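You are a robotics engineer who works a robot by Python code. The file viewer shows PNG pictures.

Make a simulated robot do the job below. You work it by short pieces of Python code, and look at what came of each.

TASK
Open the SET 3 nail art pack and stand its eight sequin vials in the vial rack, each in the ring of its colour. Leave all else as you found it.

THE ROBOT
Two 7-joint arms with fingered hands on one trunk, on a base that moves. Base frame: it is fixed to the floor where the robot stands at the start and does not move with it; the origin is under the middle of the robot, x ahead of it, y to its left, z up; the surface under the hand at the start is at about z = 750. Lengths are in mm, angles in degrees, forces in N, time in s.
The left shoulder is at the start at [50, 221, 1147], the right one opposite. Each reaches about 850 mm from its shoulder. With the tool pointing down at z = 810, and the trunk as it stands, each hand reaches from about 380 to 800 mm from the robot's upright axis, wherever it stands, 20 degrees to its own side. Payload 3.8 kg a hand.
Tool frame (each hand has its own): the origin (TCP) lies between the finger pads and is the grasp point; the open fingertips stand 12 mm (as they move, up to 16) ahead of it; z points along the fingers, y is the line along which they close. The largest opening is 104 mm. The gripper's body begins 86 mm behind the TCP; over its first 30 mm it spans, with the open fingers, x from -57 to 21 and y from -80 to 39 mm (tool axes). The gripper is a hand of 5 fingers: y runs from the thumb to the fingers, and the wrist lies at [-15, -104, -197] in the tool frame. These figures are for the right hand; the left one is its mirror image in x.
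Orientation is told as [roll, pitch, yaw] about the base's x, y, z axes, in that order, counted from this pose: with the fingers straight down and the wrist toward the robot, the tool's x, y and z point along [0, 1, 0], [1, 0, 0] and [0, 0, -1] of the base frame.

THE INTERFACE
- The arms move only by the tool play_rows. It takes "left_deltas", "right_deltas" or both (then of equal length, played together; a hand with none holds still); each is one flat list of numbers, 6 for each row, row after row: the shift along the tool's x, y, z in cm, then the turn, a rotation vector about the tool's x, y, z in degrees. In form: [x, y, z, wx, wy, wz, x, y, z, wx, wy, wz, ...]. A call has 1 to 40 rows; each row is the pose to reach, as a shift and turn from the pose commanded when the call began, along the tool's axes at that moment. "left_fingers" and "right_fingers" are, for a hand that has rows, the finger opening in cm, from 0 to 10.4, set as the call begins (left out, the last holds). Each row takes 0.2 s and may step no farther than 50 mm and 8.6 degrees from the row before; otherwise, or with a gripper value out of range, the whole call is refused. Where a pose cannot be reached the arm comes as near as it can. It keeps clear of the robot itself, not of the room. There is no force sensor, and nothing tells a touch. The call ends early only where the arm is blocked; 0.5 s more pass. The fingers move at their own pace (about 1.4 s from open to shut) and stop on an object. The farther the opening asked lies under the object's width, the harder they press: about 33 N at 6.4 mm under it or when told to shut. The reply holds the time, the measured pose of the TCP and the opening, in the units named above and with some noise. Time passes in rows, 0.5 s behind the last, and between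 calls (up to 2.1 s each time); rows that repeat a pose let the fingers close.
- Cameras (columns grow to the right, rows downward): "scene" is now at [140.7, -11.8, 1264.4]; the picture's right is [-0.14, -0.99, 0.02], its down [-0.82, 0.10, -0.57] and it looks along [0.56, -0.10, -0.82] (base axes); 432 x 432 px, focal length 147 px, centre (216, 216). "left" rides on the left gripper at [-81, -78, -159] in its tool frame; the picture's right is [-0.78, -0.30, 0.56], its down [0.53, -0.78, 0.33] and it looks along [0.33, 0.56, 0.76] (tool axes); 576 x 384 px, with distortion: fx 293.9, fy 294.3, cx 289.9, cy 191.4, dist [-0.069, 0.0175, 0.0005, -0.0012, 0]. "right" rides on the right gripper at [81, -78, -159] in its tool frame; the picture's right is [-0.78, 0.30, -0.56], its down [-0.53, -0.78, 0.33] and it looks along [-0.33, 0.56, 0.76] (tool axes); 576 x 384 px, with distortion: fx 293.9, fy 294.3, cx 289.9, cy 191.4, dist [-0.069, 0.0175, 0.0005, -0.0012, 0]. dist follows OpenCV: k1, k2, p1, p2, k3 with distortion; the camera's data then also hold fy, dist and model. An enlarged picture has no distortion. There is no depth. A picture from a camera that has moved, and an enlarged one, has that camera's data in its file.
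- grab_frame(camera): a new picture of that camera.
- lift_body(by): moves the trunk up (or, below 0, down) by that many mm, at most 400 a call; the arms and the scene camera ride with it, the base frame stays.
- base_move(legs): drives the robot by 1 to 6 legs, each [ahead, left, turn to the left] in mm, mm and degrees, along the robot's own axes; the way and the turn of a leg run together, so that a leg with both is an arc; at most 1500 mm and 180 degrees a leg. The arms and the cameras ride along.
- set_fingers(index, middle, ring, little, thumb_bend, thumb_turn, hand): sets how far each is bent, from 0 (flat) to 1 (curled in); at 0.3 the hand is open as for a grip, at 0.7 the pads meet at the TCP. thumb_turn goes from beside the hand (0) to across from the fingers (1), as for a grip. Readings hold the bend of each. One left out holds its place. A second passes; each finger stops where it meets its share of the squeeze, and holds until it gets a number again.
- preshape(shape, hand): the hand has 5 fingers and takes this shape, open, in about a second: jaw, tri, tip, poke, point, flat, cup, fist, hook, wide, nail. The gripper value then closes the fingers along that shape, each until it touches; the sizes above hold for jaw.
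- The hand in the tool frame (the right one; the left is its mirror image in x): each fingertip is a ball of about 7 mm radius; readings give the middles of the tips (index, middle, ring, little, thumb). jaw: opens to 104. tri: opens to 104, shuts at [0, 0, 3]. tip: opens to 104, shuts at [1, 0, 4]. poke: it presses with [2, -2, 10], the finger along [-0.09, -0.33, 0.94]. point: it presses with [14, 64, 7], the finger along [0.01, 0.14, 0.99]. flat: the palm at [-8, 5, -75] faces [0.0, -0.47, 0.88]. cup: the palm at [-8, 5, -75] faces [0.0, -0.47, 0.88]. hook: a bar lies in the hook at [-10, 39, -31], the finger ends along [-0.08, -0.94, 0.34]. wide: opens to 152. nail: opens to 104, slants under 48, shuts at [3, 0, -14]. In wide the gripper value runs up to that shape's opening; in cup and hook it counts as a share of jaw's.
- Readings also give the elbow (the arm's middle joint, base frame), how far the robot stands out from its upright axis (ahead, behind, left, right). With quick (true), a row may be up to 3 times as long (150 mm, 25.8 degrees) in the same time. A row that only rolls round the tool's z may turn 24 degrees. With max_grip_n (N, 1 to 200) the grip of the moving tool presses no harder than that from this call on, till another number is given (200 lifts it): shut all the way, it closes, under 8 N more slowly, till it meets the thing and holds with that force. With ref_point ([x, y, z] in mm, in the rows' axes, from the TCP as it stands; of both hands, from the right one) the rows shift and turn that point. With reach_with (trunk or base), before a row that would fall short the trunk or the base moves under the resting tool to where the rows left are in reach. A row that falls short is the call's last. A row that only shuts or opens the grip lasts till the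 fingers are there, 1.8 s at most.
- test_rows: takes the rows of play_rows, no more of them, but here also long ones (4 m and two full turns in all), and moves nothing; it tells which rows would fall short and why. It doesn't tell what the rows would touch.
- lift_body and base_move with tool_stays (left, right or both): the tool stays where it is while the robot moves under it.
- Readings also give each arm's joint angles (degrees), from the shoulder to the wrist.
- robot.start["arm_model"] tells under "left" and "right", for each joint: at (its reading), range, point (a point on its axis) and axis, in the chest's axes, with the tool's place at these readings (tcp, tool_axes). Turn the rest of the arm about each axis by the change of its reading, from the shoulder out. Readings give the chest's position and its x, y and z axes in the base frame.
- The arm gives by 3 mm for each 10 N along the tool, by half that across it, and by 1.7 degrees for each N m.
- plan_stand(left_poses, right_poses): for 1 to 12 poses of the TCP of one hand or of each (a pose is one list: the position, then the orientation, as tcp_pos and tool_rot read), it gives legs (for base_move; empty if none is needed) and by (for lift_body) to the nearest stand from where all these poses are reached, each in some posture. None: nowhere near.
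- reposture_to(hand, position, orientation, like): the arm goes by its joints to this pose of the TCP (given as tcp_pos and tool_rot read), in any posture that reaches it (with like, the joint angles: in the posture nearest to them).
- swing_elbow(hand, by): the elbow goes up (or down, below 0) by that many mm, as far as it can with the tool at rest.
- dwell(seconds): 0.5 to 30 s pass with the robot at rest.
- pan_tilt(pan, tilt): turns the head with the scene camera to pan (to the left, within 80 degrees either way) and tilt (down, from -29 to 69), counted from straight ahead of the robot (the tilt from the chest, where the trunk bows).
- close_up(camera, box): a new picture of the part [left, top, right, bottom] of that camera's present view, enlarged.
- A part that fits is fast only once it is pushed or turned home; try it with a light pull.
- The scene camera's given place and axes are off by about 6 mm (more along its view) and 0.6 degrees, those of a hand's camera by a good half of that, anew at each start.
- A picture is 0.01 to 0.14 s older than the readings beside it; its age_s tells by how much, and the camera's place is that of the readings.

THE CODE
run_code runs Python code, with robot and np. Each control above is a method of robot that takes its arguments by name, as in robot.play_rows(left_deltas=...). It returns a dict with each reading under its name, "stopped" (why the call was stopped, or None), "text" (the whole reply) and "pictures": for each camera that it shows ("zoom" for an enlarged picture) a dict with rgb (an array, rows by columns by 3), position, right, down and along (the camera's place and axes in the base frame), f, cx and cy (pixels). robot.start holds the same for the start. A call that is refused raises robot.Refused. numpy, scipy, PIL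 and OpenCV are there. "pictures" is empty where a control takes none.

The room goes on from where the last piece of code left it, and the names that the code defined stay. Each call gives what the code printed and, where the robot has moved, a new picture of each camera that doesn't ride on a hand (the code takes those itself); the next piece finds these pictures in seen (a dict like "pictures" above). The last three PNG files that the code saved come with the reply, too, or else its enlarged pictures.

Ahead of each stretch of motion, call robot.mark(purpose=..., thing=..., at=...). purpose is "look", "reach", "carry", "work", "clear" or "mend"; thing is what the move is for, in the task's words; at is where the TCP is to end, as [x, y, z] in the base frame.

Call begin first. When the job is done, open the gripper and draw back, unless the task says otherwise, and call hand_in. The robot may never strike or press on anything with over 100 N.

Request:
begin()

```text
The code runs in /workdir/runs/start0.
clock: 0.0
left_tcp_pos: [570.7, 175.4, 918.1]
left_tool_rot: [0.0, 0.2, 0.0]
left_finger_gap: 103.6
left_shape: jaw
left_bend: [0.3, 0.3, 0.3, 0.3, 0.3, 0.97]
left_fingertips: [[-5.7, 58.4, 3.2], [11.0, 59.4, 3.9], [27.7, 60.2, 0.2], [43.1, 56.9, -19.3], [0.3, -58.4, 1.5]]
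left_joint angles: [38.5, 13.7, -14.1, 107.0, 11.6, -97.0, 17.4]
left_elbow: [221.5, 281.7, 916.7]
right_tcp_pos: [509.6, -303.4, 971.0]
right_tool_rot: [0.0, 0.0, 0.1]
right_finger_gap: 103.5
right_shape: jaw
right_bend: [0.3, 0.3, 0.3, 0.3, 0.3, 0.97]
right_fingertips: [[5.8, 58.3, 3.2], [-11.0, 59.7, 4.2], [-27.1, 59.6, 0.2], [-42.8, 57.2, -18.6], [-0.2, -59.2, 1.8]]
right_joint angles: [47.7, 71.2, -30.1, 118.7, -120.3, 76.9, -142.2]
right_elbow: [141.0, -494.6, 1079.2]
trunk travel left (down, up): [-225.0, 231.0]
robot x, y, heading: [0.9, -0.2, 0.3]
stands out: [646.0, 316.0, 346.0, 569.0]
chest position: [11.5, 0.0, 1152.6]
chest axes: [[0.99, 0.0, -0.1411], [0.0, 1.0, 0.0001], [0.1411, -0.0001, 0.99]]
head pan, tilt: [-8.1, 47.5]
at 0 s; pictures: scene
```

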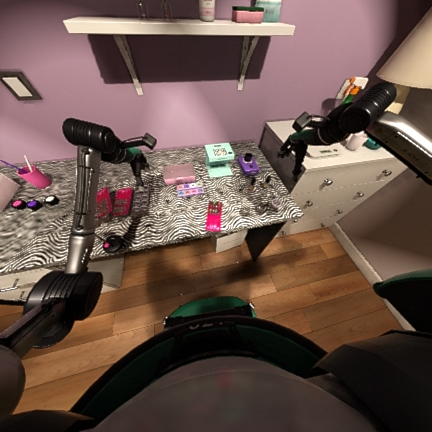

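```python
from PIL import Image
import cv2
def save(p,name,scale=1):
    im=Image.fromarray(np.asarray(p['rgb']).astype(np.uint8))
    if scale!=1: im=im.resize((int(im.width*scale),int(im.height*scale)),Image.LANCZOS)
    im.save(name)
def info(p):
    return {k:(np.round(v,3).tolist() if k!='rgb' else np.asarray(v).shape) if not isinstance(v,str) else v for k,v in p.items()}
r=robot.close_up(camera='scene',box=[140,120,300,280])
z0=r['pictures']['zoom']; print(info(z0)); save(z0,'z0.png')
l=robot.grab_frame(camera='left')['pictures']['left']; save(l,'l.png',2); print(info(l))
rr=robot.grab_frame(camera='right')['pictures']['right']; save(rr,'r.png',2); print(info(rr))
print(robot.start.keys()); print(robot.start['arm_model'])
```

```text
{'position': [140.7, -11.8, 1264.4], 'right': [-0.139, -0.99, 0.02], 'down': [-0.818, 0.104, -0.566], 'along': [0.559, -0.095, -0.824], 'f': 396.5, 'cx': 205.2, 'cy': 259.2, 'age_s': 0.032, 'rgb': (432, 432, 3)}
{'position': [491.1, 93.4, 1074.7], 'right': [-0.297, -0.776, -0.556], 'down': [-0.777, 0.534, -0.332], 'along': [0.555, 0.334, -0.762], 'f': 293.9, 'cx': 289.9, 'cy': 191.4, 'fy': 294.3, 'dist': [-0.069, 0.018, 0.0, -0.001, 0.0], 'model': 'radial', 'age_s': 0.041, 'rgb': (384, 576, 3)}
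{'position': [431.0, -223.6, 1129.8], 'right': [0.297, -0.776, 0.557], 'down': [-0.776, -0.536, -0.332], 'along': [0.556, -0.334, -0.761], 'f': 293.9, 'cx': 289.9, 'cy': 191.4, 'fy': 294.3, 'dist': [-0.069, 0.018, 0.0, -0.001, 0.0], 'model': 'radial', 'age_s': 0.028, 'rgb': (384, 576, 3)}
dict_keys(['stopped', 'text', 'clock', 'left_tcp_pos', 'left_tool_rot', 'left_finger_gap', 'left_shape', 'left_bend', 'left_fingertips', 'left_joint angles', 'left_elbow', 'right_tcp_pos', 'right_tool_rot', 'right_finger_gap', 'right_shape', 'right_bend', 'right_fingertips', 'right_joint angles', 'right_elbow', 'trunk travel left (down, up)', 'robot x, y, heading', 'stands out', 'chest position', 'chest axes', 'head pan, tilt', 'pictures', 'arm_model'])
{'left': {'at': [38.52, 13.68, -14.15, 107.03, 11.62, -96.99, 17.37], 'range': [[-66.0, 170.0], [-23.0, 147.0], [-147.0, 147.0], [2.0, 144.0], [-164.0, 164.0], [-115.0, 115.0], [-172.0, 172.0]], 'point': [[39.7, 152.1, 0.2], [39.7, 221.2, 0.2], [92.7, 241.9, -66.4], [240.0, 283.2, -205.2], [325.1, 256.7, -142.4], [455.0, 190.6, 26.4], [493.9, 190.6, -12.4]], 'axis': [[0.0, -1.0, 0.0001], [0.7822, 0.0, 0.623], [-0.6054, -0.2364, 0.76], [-0.0483, -0.9422, -0.3315], [-0.5824, 0.2963, -0.757], [-0.2108, -0.9544, -0.2114], [-0.7084, 0.0001, 0.7058]], 'slides': [False, False, False, False, False, False, False], 'tcp': [586.2, 175.6, -154.1], 'tool_axes': [[0.0001, 1.0, -0.0001], [0.99, -0.0001, 0.141], [0.141, -0.0001, -0.99]]}, 'right': {'at': [47.69, 71.23, -30.11, 118.72, -120.29, 76.86, -142.23], 'range': [[-66.0, 170.0], [-23.0, 147.0], [-147.0, 147.0], [2.0, 144.0], [-164.0, 164.0], [-115.0, 115.0], [-172.0, 172.0]], 'point': [[39.7, -152.0, 0.2], [39.7, -221.0, 0.2], [60.5, -304.0, -18.7], [136.8, -492.8, -53.5], [230.2, -452.4, -14.2],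 [387.2, -319.4, 71.6], [426.2, -319.4, 32.8]], 'axis': [[0.0, -1.0, 0.0001], [-0.6729, 0.0, -0.7397], [0.238, -0.9468, -0.2165], [-0.2682, -0.2783, 0.9223], [0.7043, 0.5965, 0.3848], [-0.4323, 0.7904, -0.4341], [0.7085, -0.0001, -0.7058]], 'slides': [False, False, False, False, False, False, False], 'tcp': [518.5, -304.4, -108.9], 'tool_axes': [[0.0, 1.0, -0.0002], [0.99, 0.0, 0.1411], [0.1411, -0.0001, -0.99]]}}
at 0 s; pictures: z0.png, l.png, r.png
```

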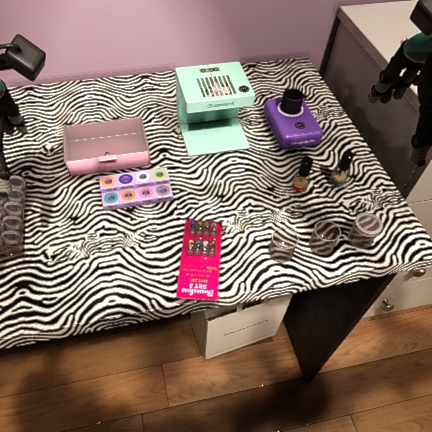

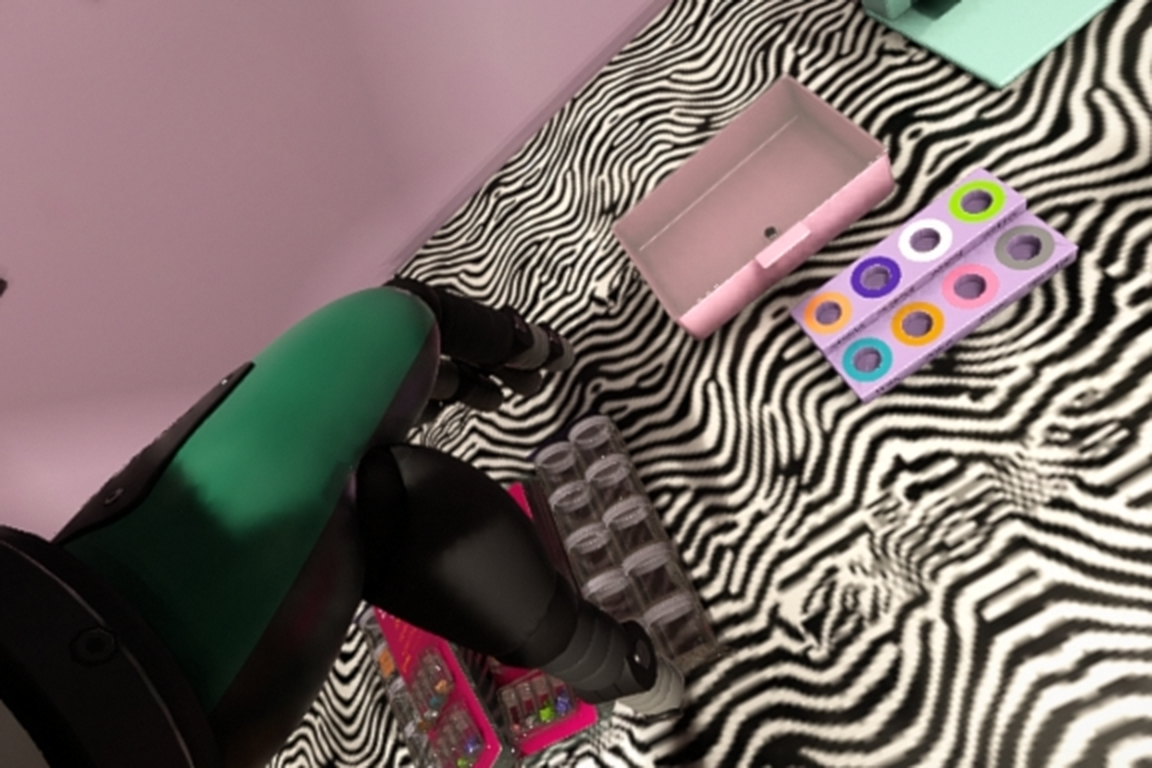

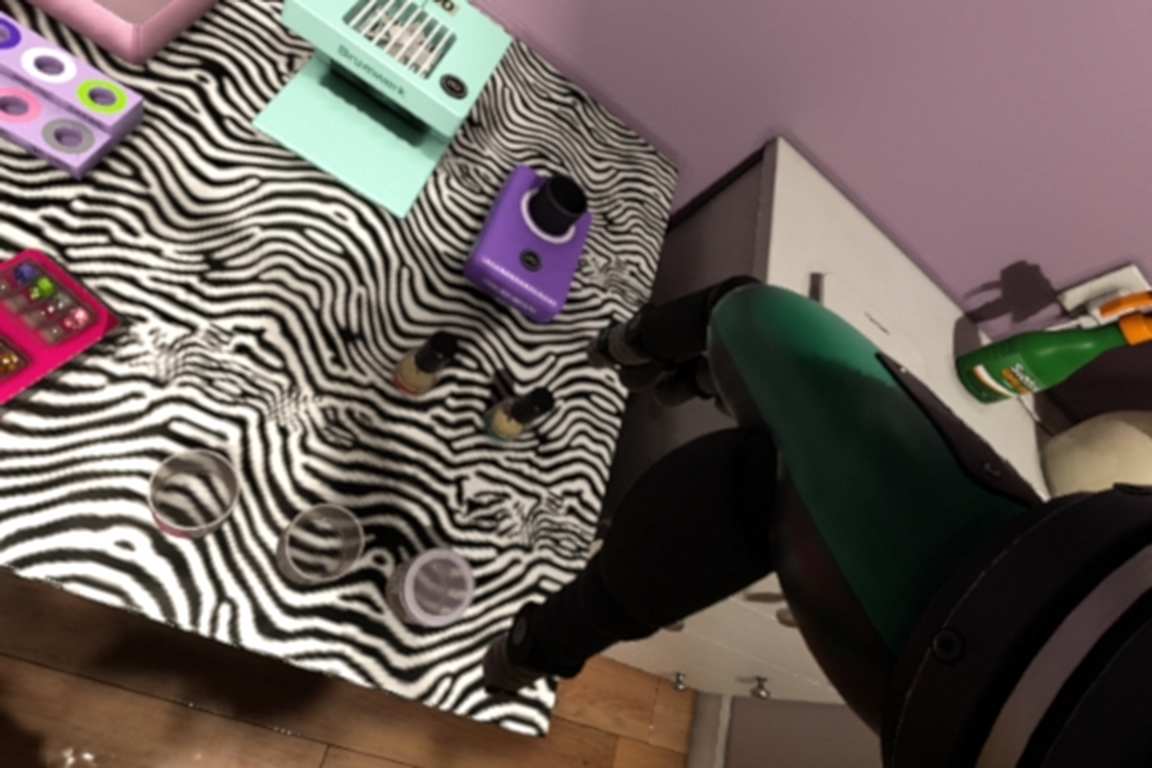

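```python
def zoom(cam,box,name,scale=2):
    p=robot.close_up(camera=cam,box=box)['pictures']['zoom']; save(p,name,scale); return p
zp=zoom('scene',[194,196,234,236],'zp.png'); print(info(zp))
zr=zoom('scene',[160,160,210,210],'zr.png'); print(info(zr))
zl=zoom('scene',[88,170,158,240],'zl.png'); print(info(zl))
```

```text
{'position': [140.7, -11.8, 1264.4], 'right': [-0.139, -0.99, 0.02], 'down': [-0.818, 0.104, -0.566], 'along': [0.559, -0.095, -0.824], 'f': 1585.8, 'cx': 237.6, 'cy': 216.0, 'age_s': 0.032, 'rgb': (432, 432, 3)}
{'position': [140.7, -11.8, 1264.4], 'right': [-0.139, -0.99, 0.02], 'down': [-0.818, 0.104, -0.566], 'along': [0.559, -0.095, -0.824], 'f': 1268.6, 'cx': 483.8, 'cy': 483.8, 'age_s': 0.032, 'rgb': (432, 432, 3)}
{'position': [140.7, -11.8, 1264.4], 'right': [-0.139, -0.99, 0.02], 'down': [-0.818, 0.104, -0.566], 'along': [0.559, -0.095, -0.824], 'f': 906.2, 'cx': 789.9, 'cy': 283.9, 'age_s': 0.032, 'rgb': (432, 432, 3)}
at 0 s; pictures: zp.png, zr.png, zl.png
```

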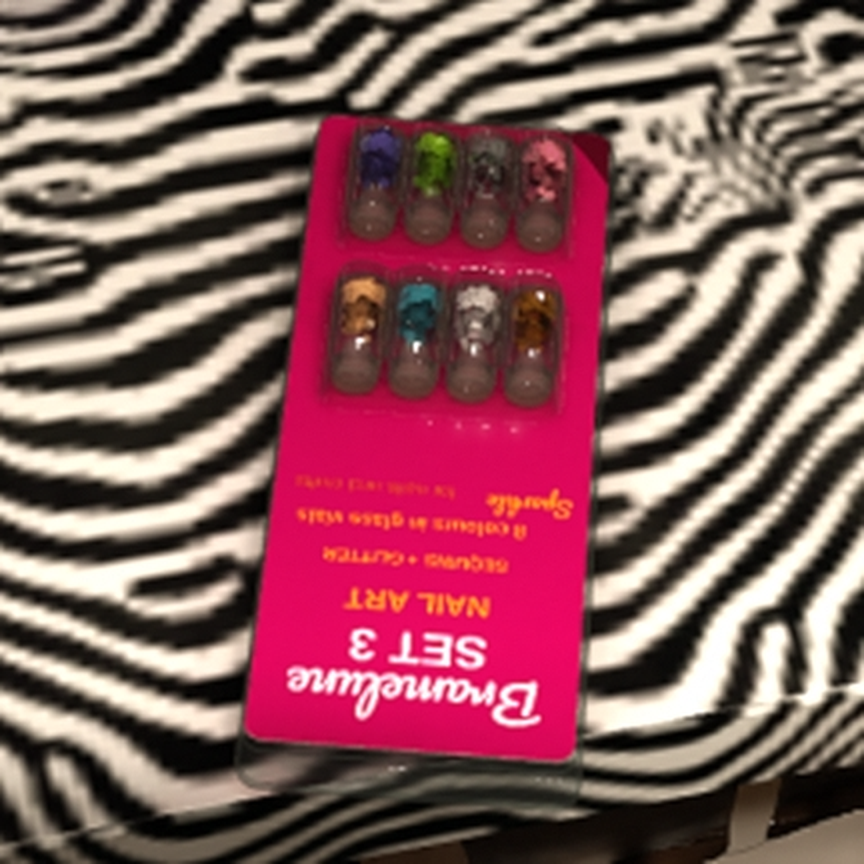

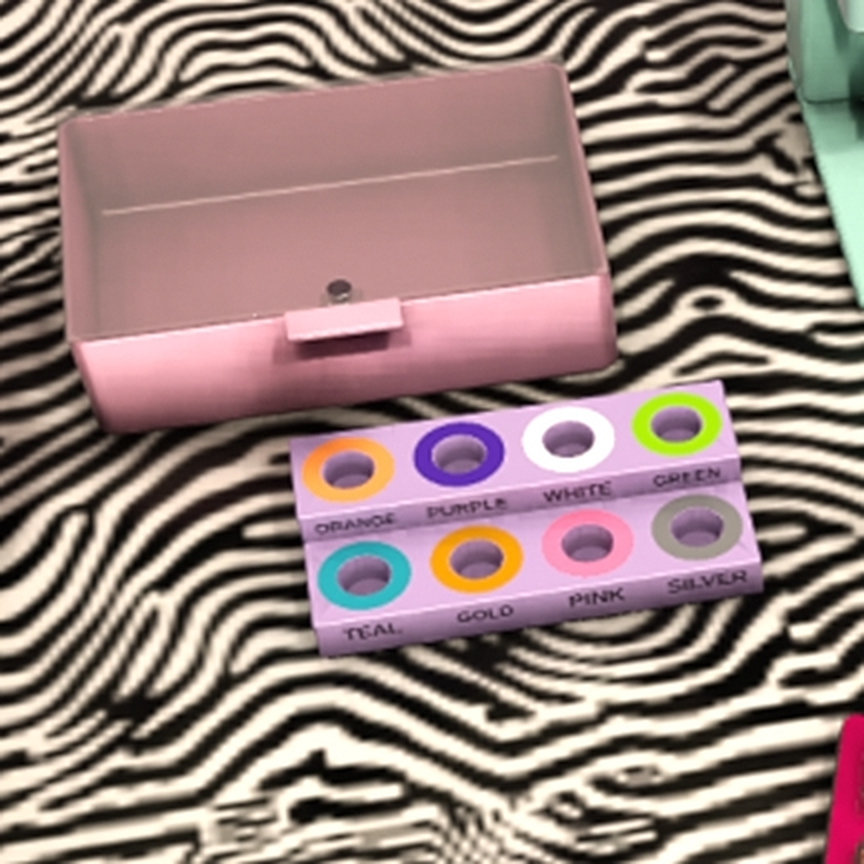

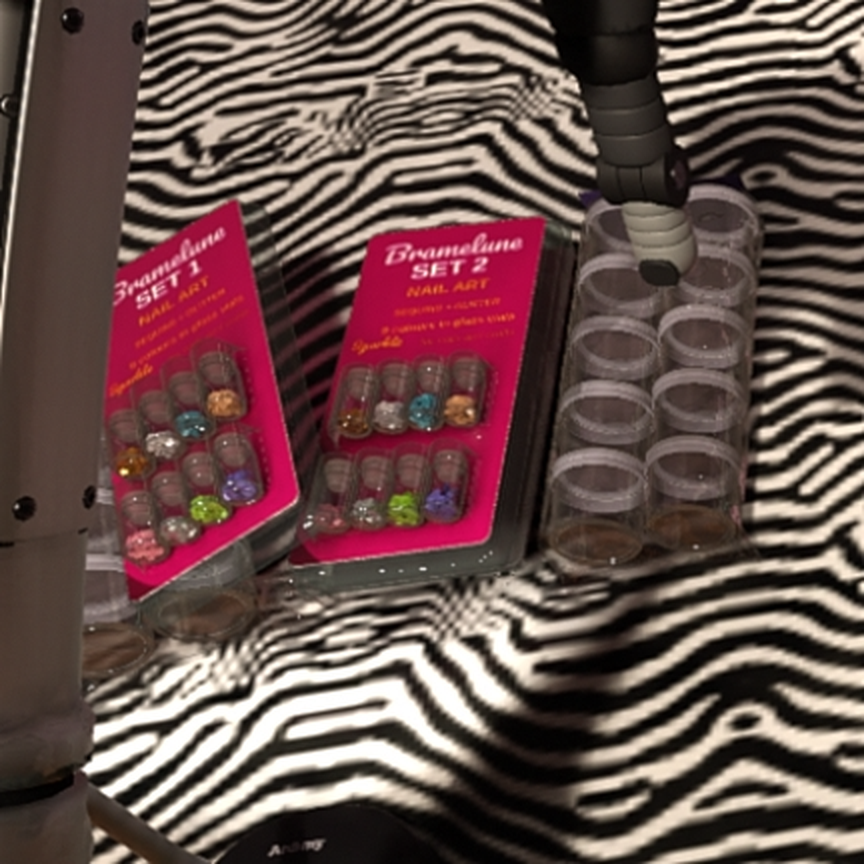

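```python
za=zoom('scene',[203,198,227,222],'za.png'); print(info(za))
zb=zoom('right',[0,110,100,210],'zb.png'); print(info(zb))
zc=zoom('left',[170,280,320,384],'zc.png'); print(info(zc))
```

```text
{'position': [140.7, -11.8, 1264.4], 'right': [-0.139, -0.99, 0.02], 'down': [-0.818, 0.104, -0.566], 'along': [0.559, -0.095, -0.824], 'f': 2349.3, 'cx': 232.0, 'cy': 312.0, 'age_s': 0.032, 'rgb': (432, 432, 3)}
{'position': [431.0, -223.6, 1129.8], 'right': [0.297, -0.776, 0.557], 'down': [-0.776, -0.536, -0.332], 'along': [0.556, -0.334, -0.761], 'f': 1069.0, 'cx': 1135.8, 'cy': 313.3, 'age_s': 0.028, 'rgb': (384, 576, 3)}
{'position': [491.1, 93.4, 1074.7], 'right': [-0.297, -0.776, -0.556], 'down': [-0.777, 0.534, -0.332], 'along': [0.555, 0.334, -0.762], 'f': 1024.4, 'cx': 449.8, 'cy': -310.7, 'age_s': 0.041, 'rgb': (384, 576, 3)}
at 0 s; pictures: za.png, zb.png, zc.png
```

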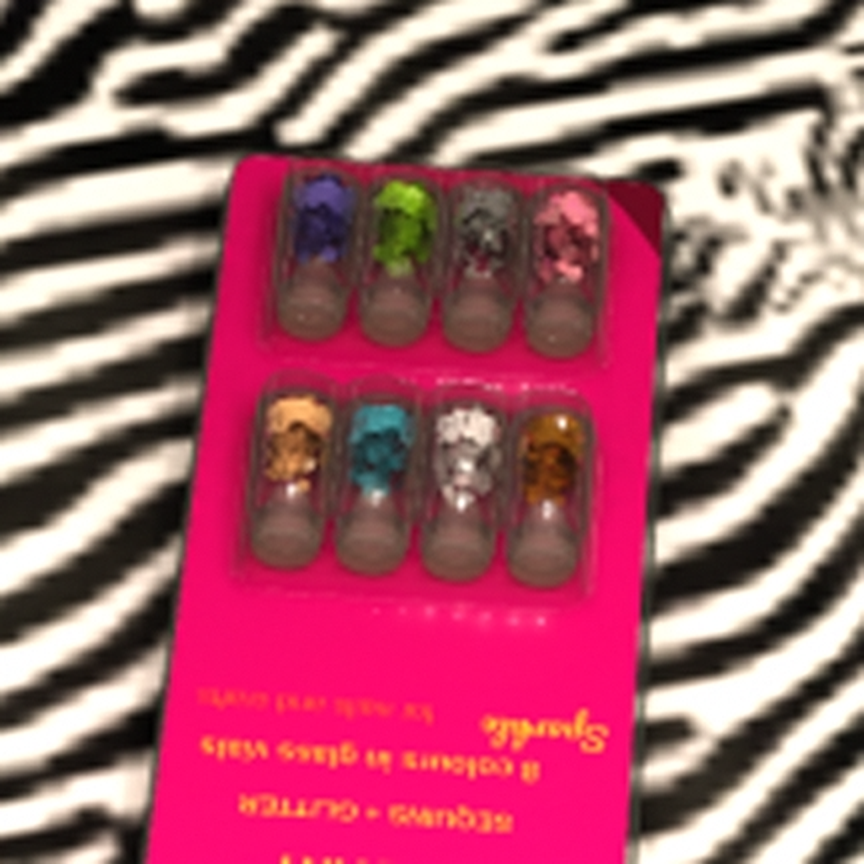

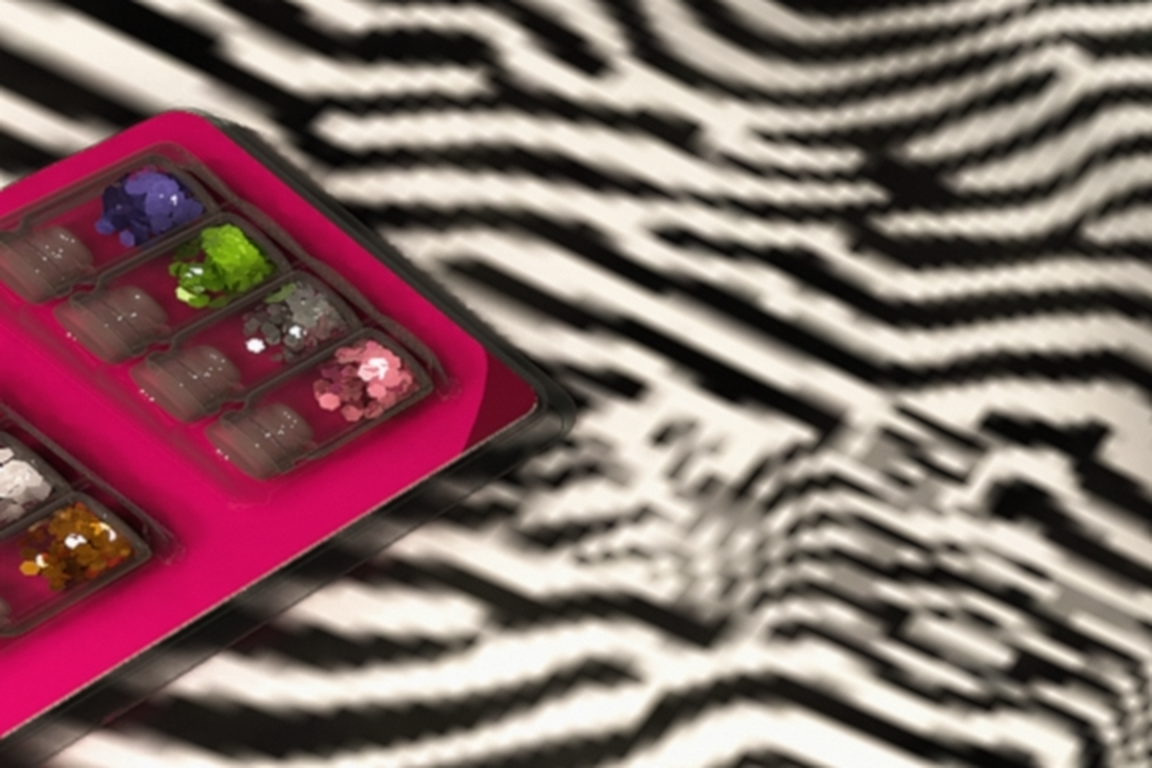

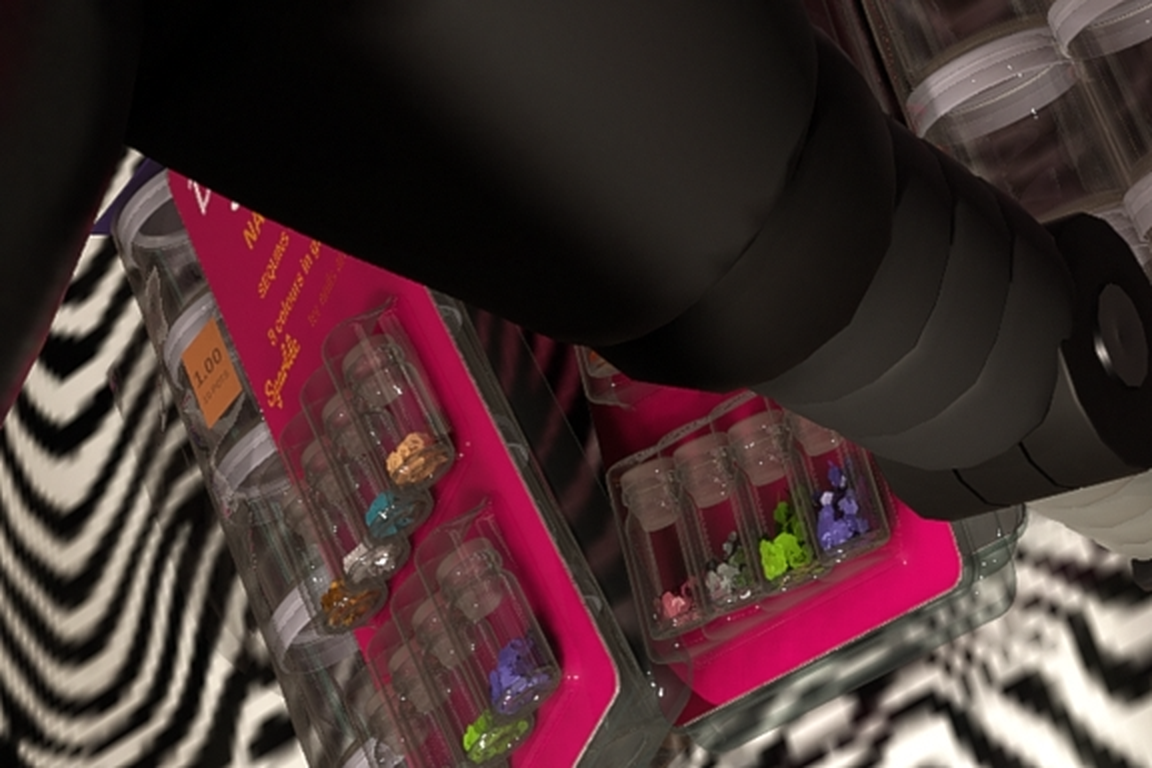

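```python
zb=zoom('right',[0,120,84,176],'zb.png'); print(info(zb))
zb2=zoom('right',[0,160,84,216],'zb2.png'); print(info(zb2))
zc=zoom('left',[230,320,326,384],'zc.png'); print(info(zc))
```

```text
{'position': [431.0, -223.6, 1129.8], 'right': [0.297, -0.776, 0.557], 'down': [-0.776, -0.536, -0.332], 'along': [0.556, -0.334, -0.761], 'f': 1800.3, 'cx': 1874.5, 'cy': 472.2, 'age_s': 0.028, 'rgb': (384, 576, 3)}
{'position': [431.0, -223.6, 1129.8], 'right': [0.297, -0.776, 0.557], 'down': [-0.776, -0.536, -0.332], 'along': [0.556, -0.334, -0.761], 'f': 1810.3, 'cx': 1881.3, 'cy': 214.9, 'age_s': 0.028, 'rgb': (384, 576, 3)}
{'position': [491.1, 93.4, 1074.7], 'right': [-0.297, -0.776, -0.556], 'down': [-0.777, 0.534, -0.332], 'along': [0.555, 0.334, -0.762], 'f': 1661.6, 'cx': 356.3, 'cy': -735.2, 'age_s': 0.041, 'rgb': (384, 576, 3)}
at 0 s; pictures: zb.png, zb2.png, zc.png
```

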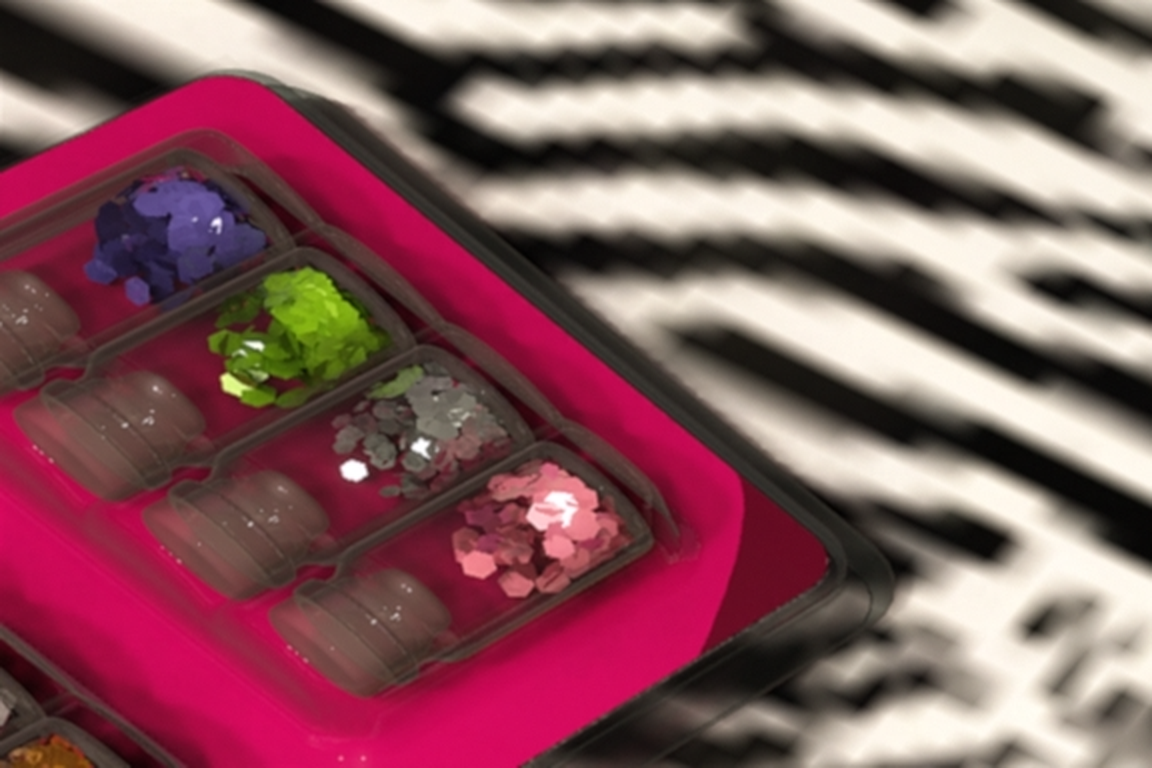

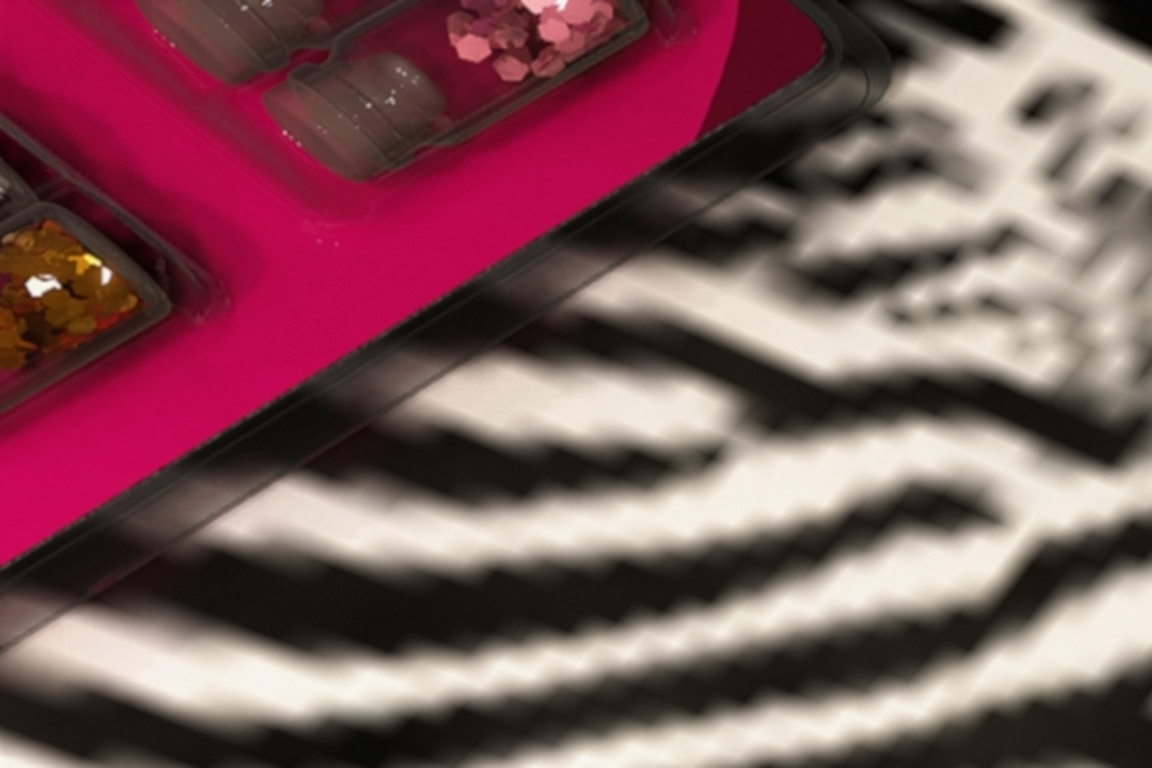

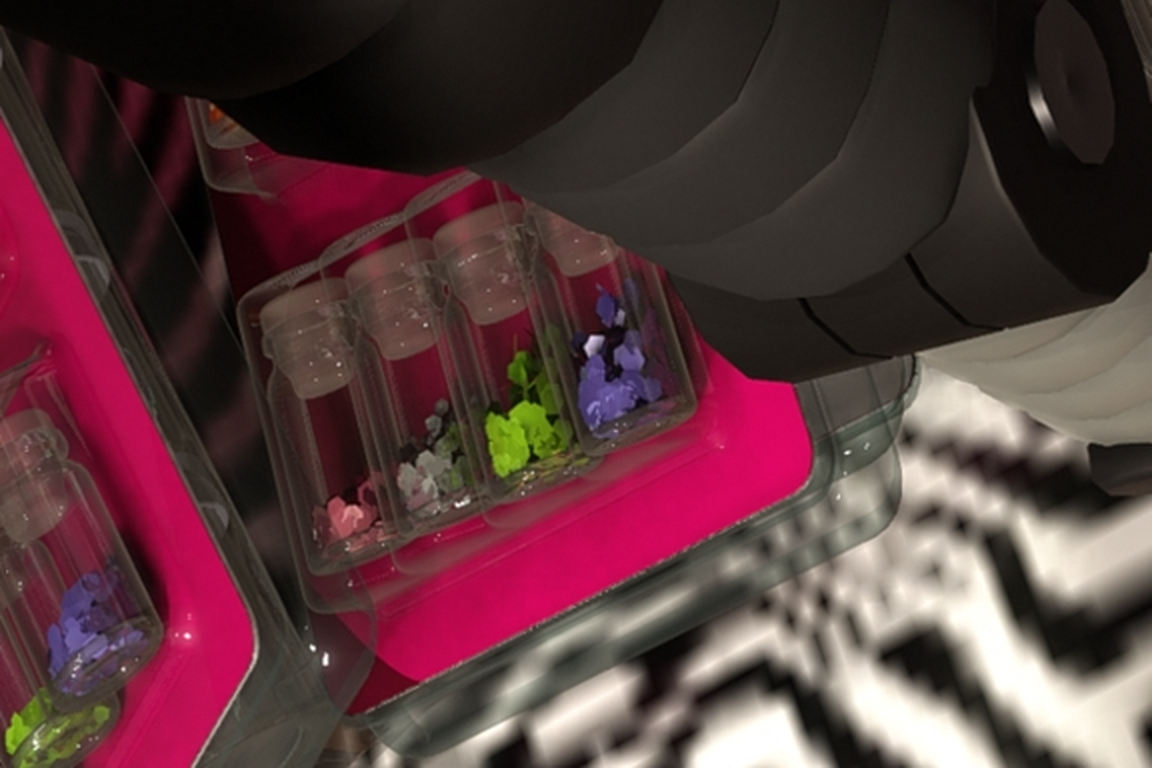

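```python
from scipy.spatial.transform import Rotation as Rot
def ray(p,u,v,s=2):
    # u,v in a picture saved at scale s
    u=(u+0.5)/s-0.5; v=(v+0.5)/s-0.5
    x=(u-p['cx'])/p['f']; y=(v-p['cy'])/p.get('fy',p['f'])
    if 'dist' in p and p['dist'] is not None:
        K=np.array([[p['f'],0,p['cx']],[0,p.get('fy',p['f']),p['cy']],[0,0,1.]])
        x,y=cv2.undistortPoints(np.array([[[u,v]]],float),K,np.array(p['dist'],float))[0,0]
    d=x*np.array(p['right'])+y*np.array(p['down'])+np.array(p['along'])
    return np.array(p['position'],float),d/np.linalg.norm(d)
def onz(p,u,v,z,s=2):
    o,d=ray(p,u,v,s); return o+d*(z-o[2])/d[2]
def tri(*rs):
    A=np.zeros((3,3));b=np.zeros(3)
    for o,d in rs:
        M=np.eye(3)-np.outer(d,d);A+=M;b+=M@o
    X=np.linalg.solve(A,b)
    return np.round(X,1),[round(float(np.linalg.norm(np.cross(X-o,d))),1) for o,d in rs]
def proj(p,X,s=2):
    X=np.atleast_2d(X).astype(float)-np.array(p['position'])
    c=np.stack([X@np.array(p['right']),X@np.array(p['down']),X@np.array(p['along'])],1)
    if 'dist' in p and p['dist'] is not None:
        K=np.array([[p['f'],0,p['cx']],[0,p.get('fy',p['f']),p['cy']],[0,0,1.]])
        uv=cv2.projectPoints(c,np.zeros(3),np.zeros(3),K,np.array(p['dist'],float))[0][:,0]
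    else:
        uv=np.stack([c[:,0]/c[:,2]*p['f']+p['cx'],c[:,1]/c[:,2]*p.get('fy',p['f'])+p['cy']],1)
    return (uv+0.5)*s-0.5
print('dark corner',tri(ray(za,662,188),ray(zb,830,562)))
print('tri a',tri(ray(za,606,182),ray(zb,742,477)))
print('tri b',tri(ray(za,659,255),ray(zb,702,655)))
print('far left',tri(ray(za,238,157),ray(zb,222,76)))
print('pink',tri(ray(za,566,235),ray(zb,535,528)))
print('green',tri(ray(za,402,225),ray(zb,300,335)))
print('cork pink',tri(ray(za,560,322),ray(zb,360,630)))
for n,(a,b,c) in dict(green=((677,425),(977,202),(102,96)),silver=((697,527),(1024,247),(68,135)),white=((568,440),(926,241),(48,65)),pink=((587,543),(970,286),(12,105))).items():
    print(n,tri(ray(zr,*a),ray(l,*b),ray(rr,*c)),tri(ray(l,*b),ray(rr,*c)))
for n,(a,b) in dict(orange=((348,469),(828,313)),purple=((459,454),(876,277)),teal=((364,575),(868,359)),gold=((476,559),(918,323))).items():
    print(n,tri(ray(zr,*a),ray(l,*b)))
for uv in [(323,115),(610,137),(575,762),(245,738)]: print(onz(zp,*uv,765))
for uv in [(238,780),(580,808),(0,862),(864,690)]: print(onz(zp,*uv,750))
print('table corner',tri(ray(z0,431,268,1),ray(rr,548,736)))
print('dryer plate',tri(ray(z0,188,155,1),ray(rr,253,123),ray(l,1003,86)))
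```

```text
dark corner (array([ 559.8, -109.7,  750.4]), [0.6, 0.6])
tri a (array([ 561.5, -101.3,  751.8]), [0.2, 0.2])
tri b (array([ 547.6, -107.6,  750.1]), [1.1, 1.1])
far left (array([572. , -51. , 750.6]), [1.2, 1.2])
pink (array([548.4, -94.1, 755.8]), [0.8, 0.8])
green (array([553.7, -71.7, 755. ]), [0.8, 0.8])
cork pink (array([534.3, -91. , 754.9]), [0.5, 0.5])
green (array([667.5, -17.2, 768.4]), [2.9, 2.3, 1.9]) (array([667.2, -18.8, 768.2]), [1.4, 1.4])
silver (array([636.2, -19.7, 760.2]), [2.9, 2.5, 2.3]) (array([636. , -21.3, 760.2]), [1.8, 1.8])
white (array([665.1,  13.2, 767.8]), [3.0, 2.4, 1.9]) (array([664.8,  11.6, 767.2]), [1.5, 1.5])
pink (array([634. ,  10.4, 759.2]), [3.0, 2.5, 2.1]) (array([633.7,   8.8, 758.7]), [1.7, 1.7])
orange (array([652.8,  74.1, 777.2]), [0.2, 0.2])
purple (array([655.4,  44.4, 777. ]), [0.4, 0.4])
teal (array([622.1,  71.3, 768.5]), [0.5, 0.5])
gold (array([624.9,  41.8, 768.2]), [0.7, 0.7])
[561.67786137 -49.31254673 765.        ]
[ 548.67055397 -106.83787931  765.        ]
[406.59141772 -77.05153204 765.        ]
[418.99105219 -19.18553507 765.        ]
[418.814551   -17.28135265 750.        ]
[405.08158444 -78.42797786 750.        ]
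[407.75781346  26.64172268 750.        ]
[ 422.69743639 -135.04632858  750.        ]
table corner (array([ 462.3, -484.1,  689.1]), [12.0, 12.0])
dryer plate (array([730.7, -76.5, 752.5]), [4.7, 2.7, 2.8])
at 0 s; pictures: none, as the robot has not moved
```

```python
from scipy.spatial.transform import Slerp
R0=np.array([[0,1,0],[1,0,0],[0,0,-1.]]).T
def rpy2R(rpy): return Rot.from_euler('xyz',rpy,degrees=True).as_matrix()@R0
def R2rpy(R): return Rot.from_matrix(R@R0.T).as_euler('xyz',degrees=True)
def U(v): v=np.array(v,float); return v/np.linalg.norm(v)
UP=np.array([0,0,1.])
last=dict(robot.start)
cmd={h:(np.array(last[h+'_tcp_pos'],float),rpy2R(last[h+'_tool_rot'])) for h in('left','right')}
def meas(h,r=None):
    r=r or last
    return np.array(r[h+'_tcp_pos'],float),rpy2R(r[h+'_tool_rot'])
def ang(Ra,Rb): return np.degrees(Rot.from_matrix(Ra.T@Rb).magnitude())
def path(start,wps,v=40,w=7.5,n=None,blend=0.0,ease=True):
    # poses through waypoints, eased in and out; corners rounded by smoothing
    P=[start]+list(wps)
    L=[max(np.linalg.norm(P[i+1][0]-P[i][0])/v,ang(P[i][1],P[i+1][1])/w,1e-6) for i in range(len(P)-1)]
    S=np.concatenate([[0],np.cumsum(L)]);T=S[-1]
    if n is None: n=int(np.ceil(T+(1.5 if ease and T>1.5 else 0)))
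    n=max(n,1)
    if ease and n>=4:
        wt=np.ones(n); wt[0]=wt[-1]=0.4; 
        if n>=6: wt[1]=wt[-2]=0.85
    else: wt=np.ones(n)
    s=np.cumsum(wt)/wt.sum()*T
    sl=Slerp(S,Rot.from_matrix(np.array([p[1] for p in P])))
    XP=np.array([p[0] for p in P])
    def pos(t): return np.array([np.interp(t,S,XP[:,k]) for k in range(3)])
    out=[]
    for t in s:
        t=min(t,T); b=min(blend,t,T-t)
        ts=np.clip(t+np.linspace(-b,b,9),0,T)
        out.append((np.mean([pos(x) for x in ts],0),sl(ts).mean().as_matrix()))
    return out
def rows(h,poses):
    p0,Rr=cmd[h];o=[]
    for p,R in poses:
        o+=list(Rr.T@(p-p0)/10)+list(Rot.from_matrix(Rr.T@R).as_rotvec(degrees=True))
    return [round(float(x),4) for x in o]
def show(r,hs=('left','right')):
    print('t',r.get('clock'),'stopped',r.get('stopped'))
    for h in hs:
        print(h,r[h+'_tcp_pos'],r[h+'_tool_rot'],'gap',r[h+'_finger_gap'],'q',r[h+'_joint angles'],'err',np.round(meas(h,r)[0]-cmd[h][0],1),round(ang(meas(h,r)[1],cmd[h][1]),1))
def play(left=None,right=None,lf=None,rf=None,quiet=False,**kw):
    global last
    n=max(len(left or []),len(right or []));a={}
    if left: left=left+[left[-1]]*(n-len(left)); a['left_deltas']=rows('left',left)
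    if right: right=right+[right[-1]]*(n-len(right)); a['right_deltas']=rows('right',right)
    if lf is not None: a['left_fingers']=lf/10
    if rf is not None: a['right_fingers']=rf/10
    r=robot.play_rows(**a,**kw); last=r
    if left: cmd['left']=left[-1]
    if right: cmd['right']=right[-1]
    if r['stopped']: print('STOPPED',r['text'])
    if not quiet: show(r,[h for h,x in(('left',left),('right',right)) if x])
    return r
def test(left=None,right=None):
    a={}
    n=max(len(left or []),len(right or []))
    if left: a['left_deltas']=rows('left',left+[left[-1]]*(n-len(left)))
    if right: a['right_deltas']=rows('right',right+[right[-1]]*(n-len(right)))
    r=robot.test_rows(**a); print(r['text']); return r
def Rpick(phi,theta,hand='right'):
    # phi: heading of the vial's cork->bottom direction; theta: angle between fingers and vial axis
    a=-np.array([np.cos(np.radians(phi)),np.sin(np.radians(phi)),0]);t=np.radians(theta)
    z=-np.cos(t)*a-np.sin(t)*UP; x=np.sin(t)*a-np.cos(t)*UP
    if hand=='left': x=-x
    return np.stack([x,np.cross(z,x),z],1)
for phi,th in[(13,60),(13,45),(30,60),(0,60)]:
    R=Rpick(phi,th);print(phi,th,R2rpy(R).round(1))
    test(right=path(cmd['right'],[(np.array([550,-100,835.]),R)]))
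```

```text
13 60 [-30.   0. 103.]
right hand would fall short: row 9, 10, 11, 12, 13, 14, 15, 16 (row 9: joint 3, 7 at its end (1 is at the shoulder); short by 7.0 mm and 4.0 degrees; another posture of the arm reaches the last pose; with reach_with the robot looks for a place from which the rows are in reach)
right fingertips at the last pose, as now bent (base frame): [[533.0, -45.0, 830.0], [548.0, -41.0, 837.0], [560.0, -38.0, 849.0], [564.0, -39.0, 873.0], [564.0, -158.0, 834.0]]
13 45 [-45.   0. 103.]
every row is in reach
right fingertips at the last pose, as now bent (base frame): [[535.0, -45.0, 829.0], [547.0, -41.0, 840.0], [556.0, -39.0, 855.0], [554.0, -42.0, 879.0], [564.0, -158.0, 834.0]]
30 60 [-30.   0. 120.]
right hand would fall short: row 7, 8, 9, 10, 11, 12, 13, 14, 15, 16, 17, 18 (row 7: joint 3, 7 at its end (1 is at the shoulder); short by 4.0 mm and 2.0 degrees; another posture of the arm reaches the last pose; with reach_with the robot looks for a place from which the rows are in reach)
right fingertips at the last pose, as now bent (base frame): [[518.0, -53.0, 830.0], [530.0, -44.0, 837.0], [541.0, -38.0, 849.0], [545.0, -38.0, 873.0], [580.0, -152.0, 834.0]]
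0 60 [-30.   0.  90.]
right hand would fall short: row 12, 13, 14 (row 12: joint 3, 7 at its end (1 is at the shoulder); short by 8.0 mm and 4.0 degrees; another posture of the arm reaches the last pose; with reach_with the robot looks for a place from which the rows are in reach)
right fingertips at the last pose, as now bent (base frame): [[546.0, -43.0, 830.0], [561.0, -42.0, 837.0], [574.0, -42.0, 849.0], [578.0, -44.0, 873.0], [551.0, -160.0, 834.0]]
at 0 s; pictures: scene
```

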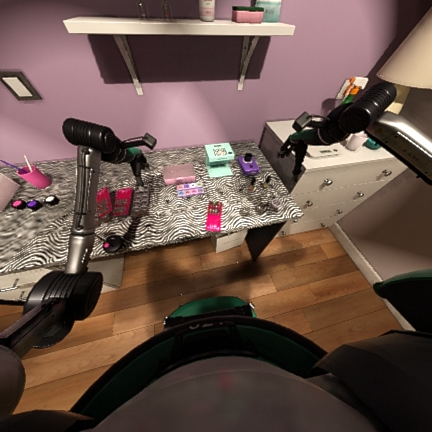

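```python
from scipy.optimize import least_squares
AM=robot.start['arm_model']
def rotm(a,t):
    a=np.asarray(a,float);a=a/np.linalg.norm(a);K=np.array([[0,-a[2],a[1]],[a[2],0,-a[0]],[-a[1],a[0],0]])
    return np.eye(3)+np.sin(t)*K+(1-np.cos(t))*K@K
def chest(r=None):
    r=r or last
    return np.array(r['chest position'],float),np.array(r['chest axes'],float).T
def fk(h,q,ch=None,pts=False):
    m=AM[h];R=np.eye(3);t=np.zeros(3);J=[];A=[]
    for i in range(7):
        p=np.array(m['point'][i]);J.append(R@p+t);A.append(R@np.array(m['axis'][i]))
        Ri=rotm(m['axis'][i],np.radians(q[i]-m['at'][i]))
        t=t+R@(p-Ri@p);R=R@Ri
    cp,cR=ch or chest()
    P=cp+cR@(R@np.array(m['tcp'])+t);RR=cR@R@np.array(m['tool_axes']).T
    if pts: return P,RR,np.array([cp+cR@j for j in J]),np.array([cR@a for a in A])
    return P,RR
def ik(h,p,R,q0,ch=None,margin=3,it=60,center=0.0):
    rg=np.array(AM[h]['range']);lo=rg[:,0]+margin;hi=rg[:,1]-margin;q=np.clip(np.array(q0,float),lo,hi);mid=rg.mean(1);hw=(hi-lo)/2
    for k in range(it):
        P,RR,J,A=fk(h,q,ch,True)
        e=np.concatenate([(p-P)/300,Rot.from_matrix(R@RR.T).as_rotvec()])
        if np.linalg.norm(e)<1e-4 and (center==0 or k>25): break
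        Jm=np.concatenate([np.cross(A,P-J).T/300,A.T])
        act=np.ones(7)
        for _ in range(3):
            Ja=Jm*act;Ji=Ja.T@np.linalg.inv(Ja@Ja.T+1e-4*np.eye(6))
            dq=Ji@e
            if center and k<=25: dq+=(np.eye(7)-Ji@Ja)@(-center*((q-mid)/hw)**5*act)
            bad=((q<=lo+1e-6)&(dq<0))|((q>=hi-1e-6)&(dq>0))
            if not bad.any(): break
            act[bad]=0
        dq=np.degrees(dq);dq*=min(1,20/max(1e-9,abs(dq).max()));q=np.clip(q+dq,lo,hi)
    P,RR,J,A=fk(h,q,ch,True)
    return q,np.linalg.norm(P-p),ang(RR,R),J
def iks(h,p,R,ch=None,n=14):
    rg=np.array(AM[h]['range']);rs=np.random.RandomState(0);out=[]
    for k in range(n):
        q0=[40,40,-20,100,rs.uniform(-150,150),rs.uniform(-90,90),rs.uniform(-150,150)]
        q,e,a,J=ik(h,np.array(p,float),R,q0,ch,center=0.5)
        if e<1 and a<1:
            mg=np.minimum(q-rg[:,0],rg[:,1]-q).min()
            if not any(abs(q-o[1]).max()<25 for o in out): out.append((round(mg),q.round(0),J[3].round(0),J[5].round(0)))
    return sorted(out,key=lambda o:-o[0])
for h in('left','right'):
    P,RR,J,A=fk(h,last[h+'_joint angles'],pts=True);print(P.round(1),R2rpy(RR).round(1));print(J.round(0));print(((J-P)@RR).round(0)[-3:],(A@RR).round(2)[-3:])
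for phi,th in[(13,60),(13,45),(-40,50),(-80,50)]:
    print(phi,th)
    for o in iks('right',[550,-90,760],Rpick(phi,th)): print('  R',o)
    for o in iks('left',[550,-90,760],Rpick(phi,th,'left')): print('  L',o)
```

```text
[570.1 176.2 917.1] [-0.   0.   0.1]
[[  51.  152. 1147.]
 [  51.  221. 1147.]
 [  94.  242. 1074.]
 [ 220.  283.  916.]
 [ 313.  257.  966.]
 [ 466.  191. 1114.]
 [ 499.  191. 1070.]]
[[  81. -257.  -48.]
 [  15. -104. -197.]
 [  15.  -71. -153.]] [[ 0.3  -0.68  0.67]
 [-0.95 -0.24  0.18]
 [-0.   -0.6  -0.8 ]]
[ 509.5 -304.4  971.6] [ 0.  0. -0.]
[[  51. -152. 1147.]
 [  51. -221. 1147.]
 [  69. -304. 1125.]
 [ 139. -493. 1080.]
 [ 237. -452. 1106.]
 [ 405. -319. 1169.]
 [ 438. -319. 1125.]]
[[-148. -272. -134.]
 [ -15. -105. -197.]
 [ -15.  -71. -153.]] [[ 0.6   0.75 -0.28]
 [ 0.79 -0.49  0.37]
 [ 0.    0.6   0.8 ]]
13 60
  R (56, array([ 64.,  45., -79.,  88., -82.,  37.,  92.]), array([ 242., -409., 1027.]), array([ 490., -211.,  938.]))
  R (54, array([ 36.,  31., -35.,  88.,  72., -61., -91.]), array([ 194., -355.,  929.]), array([ 490., -211.,  938.]))
  R (3, array([ 109.,   31., -144.,   88., -161.,  -17., -154.]), array([ 310., -356., 1173.]), array([ 490., -211.,  938.]))
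  L (41, array([ 66.,  18., -85.,  84.,  34., -42.,  -6.]), array([296., 281., 997.]), array([443.,  -7., 938.]))
  L (30, array([ 40.,   7., -52.,  84.,  23., -54., -35.]), array([223., 236., 910.]), array([443.,  -7., 938.]))
  L (17, array([  95.,   10., -123.,   84., -147.,   26., -147.]), array([ 341.,  250., 1117.]), array([443.,  -7., 938.]))
  L (8, array([  41.,    8.,  -53.,   84., -156.,   53.,  146.]), array([226., 239., 912.]), array([443.,  -7., 938.]))
13 45
  R (49, array([ 60.,  51., -81.,  95., -84.,  20.,  83.]), array([ 218., -428., 1023.]), array([ 448., -221.,  910.]))
  R (49, array([ 40.,  45., -54.,  95., -97.,  33.,  83.]), array([ 184., -410.,  966.]), array([ 448., -221.,  910.]))
  R (49, array([  28.,   36.,  -36.,   95.,   74.,  -44., -101.]), array([ 159., -378.,  924.]), array([ 448., -221.,  910.]))
  R (49, array([ 48.,  48., -65.,  95.,  88., -27., -96.]), array([ 199., -421.,  991.]), array([ 448., -221.,  910.]))
  R (9, array([ 102.,   39., -138.,   95., -113.,  -12.,  140.]), array([ 290., -391., 1143.]), array([ 448., -221.,  910.]))
  L (40, array([ 55.,  17., -79.,  89.,   6., -44.,  -3.]), array([265., 279., 955.]), array([401., -17., 910.]))
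  L (30, array([ 32.,   7., -52.,  89.,   3., -46., -34.]), array([188., 233., 888.]), array([401., -17., 910.]))
-40 50
  R (40, array([ 39.,  33., -60., 104.,   0., -59.,   5.]), array([ 197., -359.,  933.]), array([395., -96., 921.]))
  R (36, array([ 17.,  13., -31., 104.,  -7., -57., -26.]), array([ 121., -270.,  866.]), array([395., -96., 921.]))
  L (41, array([ 66.,  18., -79.,  66., -71.,  45.,  60.]), array([ 297.,  284., 1000.]), array([529.,  64., 921.]))
  L (37, array([  55.,   14.,  -60.,   66.,   91.,  -55., -118.]), array([273., 268., 961.]), array([529.,  64., 921.]))
  L (3, array([ 101.,    5., -141.,   66., -154.,  -32., -169.]), array([ 344.,  229., 1138.]), array([529.,  64., 921.]))
-80 50
  R (26, array([ 31.,   3., -44.,  86., -32., -85.,  18.]), array([ 186., -217.,  887.]), array([427.,   5., 921.]))
  R (26, array([  79.,   17., -105.,   86.,   22.,  -89.,   61.]), array([ 320., -280., 1045.]), array([427.,   5., 921.]))
  R (23, array([ 54.,  17., -74.,  86.,  -4., -92.,  40.]), array([ 263., -278.,  952.]), array([427.,   5., 921.]))
  R (21, array([  96.,    9., -126.,   86., -140.,   80., -105.]), array([ 342., -245., 1117.]), array([427.,   5., 921.]))
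  R (9, array([  31.,    3.,  -43.,   86.,  148.,   85., -163.]), array([ 185., -215.,  886.]), array([427.,   5., 921.]))
at 0 s; pictures: none, as the robot has not moved
```

```python
CAM={'right':np.array([81,-78,-159.]),'left':np.array([-81,-78,-159.])}
CAX={'right':np.array([[-0.776,0.297,-0.557],[-0.536,-0.776,0.332],[-0.334,0.556,0.761]]),'left':np.array([[-0.776,-0.297,0.557],[0.536,-0.776,0.332],[0.334,0.556,0.761]])}
def camat(h,p,R):
    a=(R@CAX[h].T).T
    return dict(position=p+R@CAM[h],right=a[0],down=a[1],along=a[2],f=293.9,fy=294.3,cx=289.9,cy=191.4,dist=[-0.069,0.0175,0.0005,-0.0012,0])
card=np.array([[572,-51,755],[560,-110,755],[412,-78,755],[424,-19,755.]])
for phi,th,p in[(20,55,[570,-120,860]),(10,55,[570,-120,850]),(0,55,[590,-130,850])]:
    R=Rpick(phi,th);p=np.array(p,float);c=camat('right',p,R);print(c['position'].round(),proj(c,card,1).round().tolist())
    q,e,a,J=ik('right',p,R,[36,45,-35,88,72,-61,-91]);print(q.round(),e,a)
    q0=np.array(last['right_joint angles'])
    for t in np.linspace(0,1,7):
        P,RR=fk('right',q0+(q-q0)*t);print('  ',P.round(),(P+RR@CAM['right']).round())
```

```text
[ 449. -247.  944.] [[219.0, 190.0], [174.0, 214.0], [127.0, 9.0], [189.0, 22.0]]
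[ 45.  37. -34.  91.  84. -69. -96.] 0.005058415988919843 0.000730369419776825
   [ 510. -304.  972.] [ 432. -223. 1131.]
   [ 509. -148. 1029.] [ 445. -223. 1197.]
   [ 540. -110. 1157.] [ 491. -287. 1223.]
   [ 625. -185. 1210.] [ 543. -354. 1159.]
   [ 702. -255. 1114.] [ 554. -359. 1042.]
   [ 688. -225.  948.] [ 510. -304.  955.]
   [ 570. -120.  860.] [ 449. -247.  944.]
[ 428. -224.  934.] [[223.0, 179.0], [181.0, 214.0], [96.0, -2.0], [168.0, -1.0]]
[ 41.  38. -33.  97.  76. -62. -84.] 0.002447103155164606 0.00044238654355765057
   [ 510. -304.  972.] [ 432. -223. 1131.]
   [ 503. -148. 1021.] [ 444. -219. 1192.]
   [ 526. -100. 1142.] [ 489. -276. 1214.]
   [ 604. -160. 1200.] [ 539. -337. 1151.]
   [ 682. -230. 1119.] [ 547. -340. 1033.]
   [ 679. -214.  957.] [ 498. -284.  944.]
   [ 570. -120.  850.] [ 428. -224.  934.]
[ 432. -208.  934.] [[212.0, 147.0], [170.0, 189.0], [27.0, -53.0], [120.0, -58.0]]
[ 41.  38. -34.  97.  67. -58. -73.] 0.0016280474132236915 0.00029217619295262393
   [ 510. -304.  972.] [ 432. -223. 1131.]
   [ 505. -150. 1018.] [ 447. -219. 1191.]
   [ 527.  -98. 1135.] [ 492. -274. 1212.]
   [ 600. -152. 1198.] [ 542. -331. 1148.]
   [ 680. -223. 1127.] [ 550. -333. 1032.]
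   [ 687. -217.  970.] [ 503. -274.  943.]
   [ 590. -130.  850.] [ 432. -208.  934.]
at 0 s; pictures: none, as the robot has not moved
```

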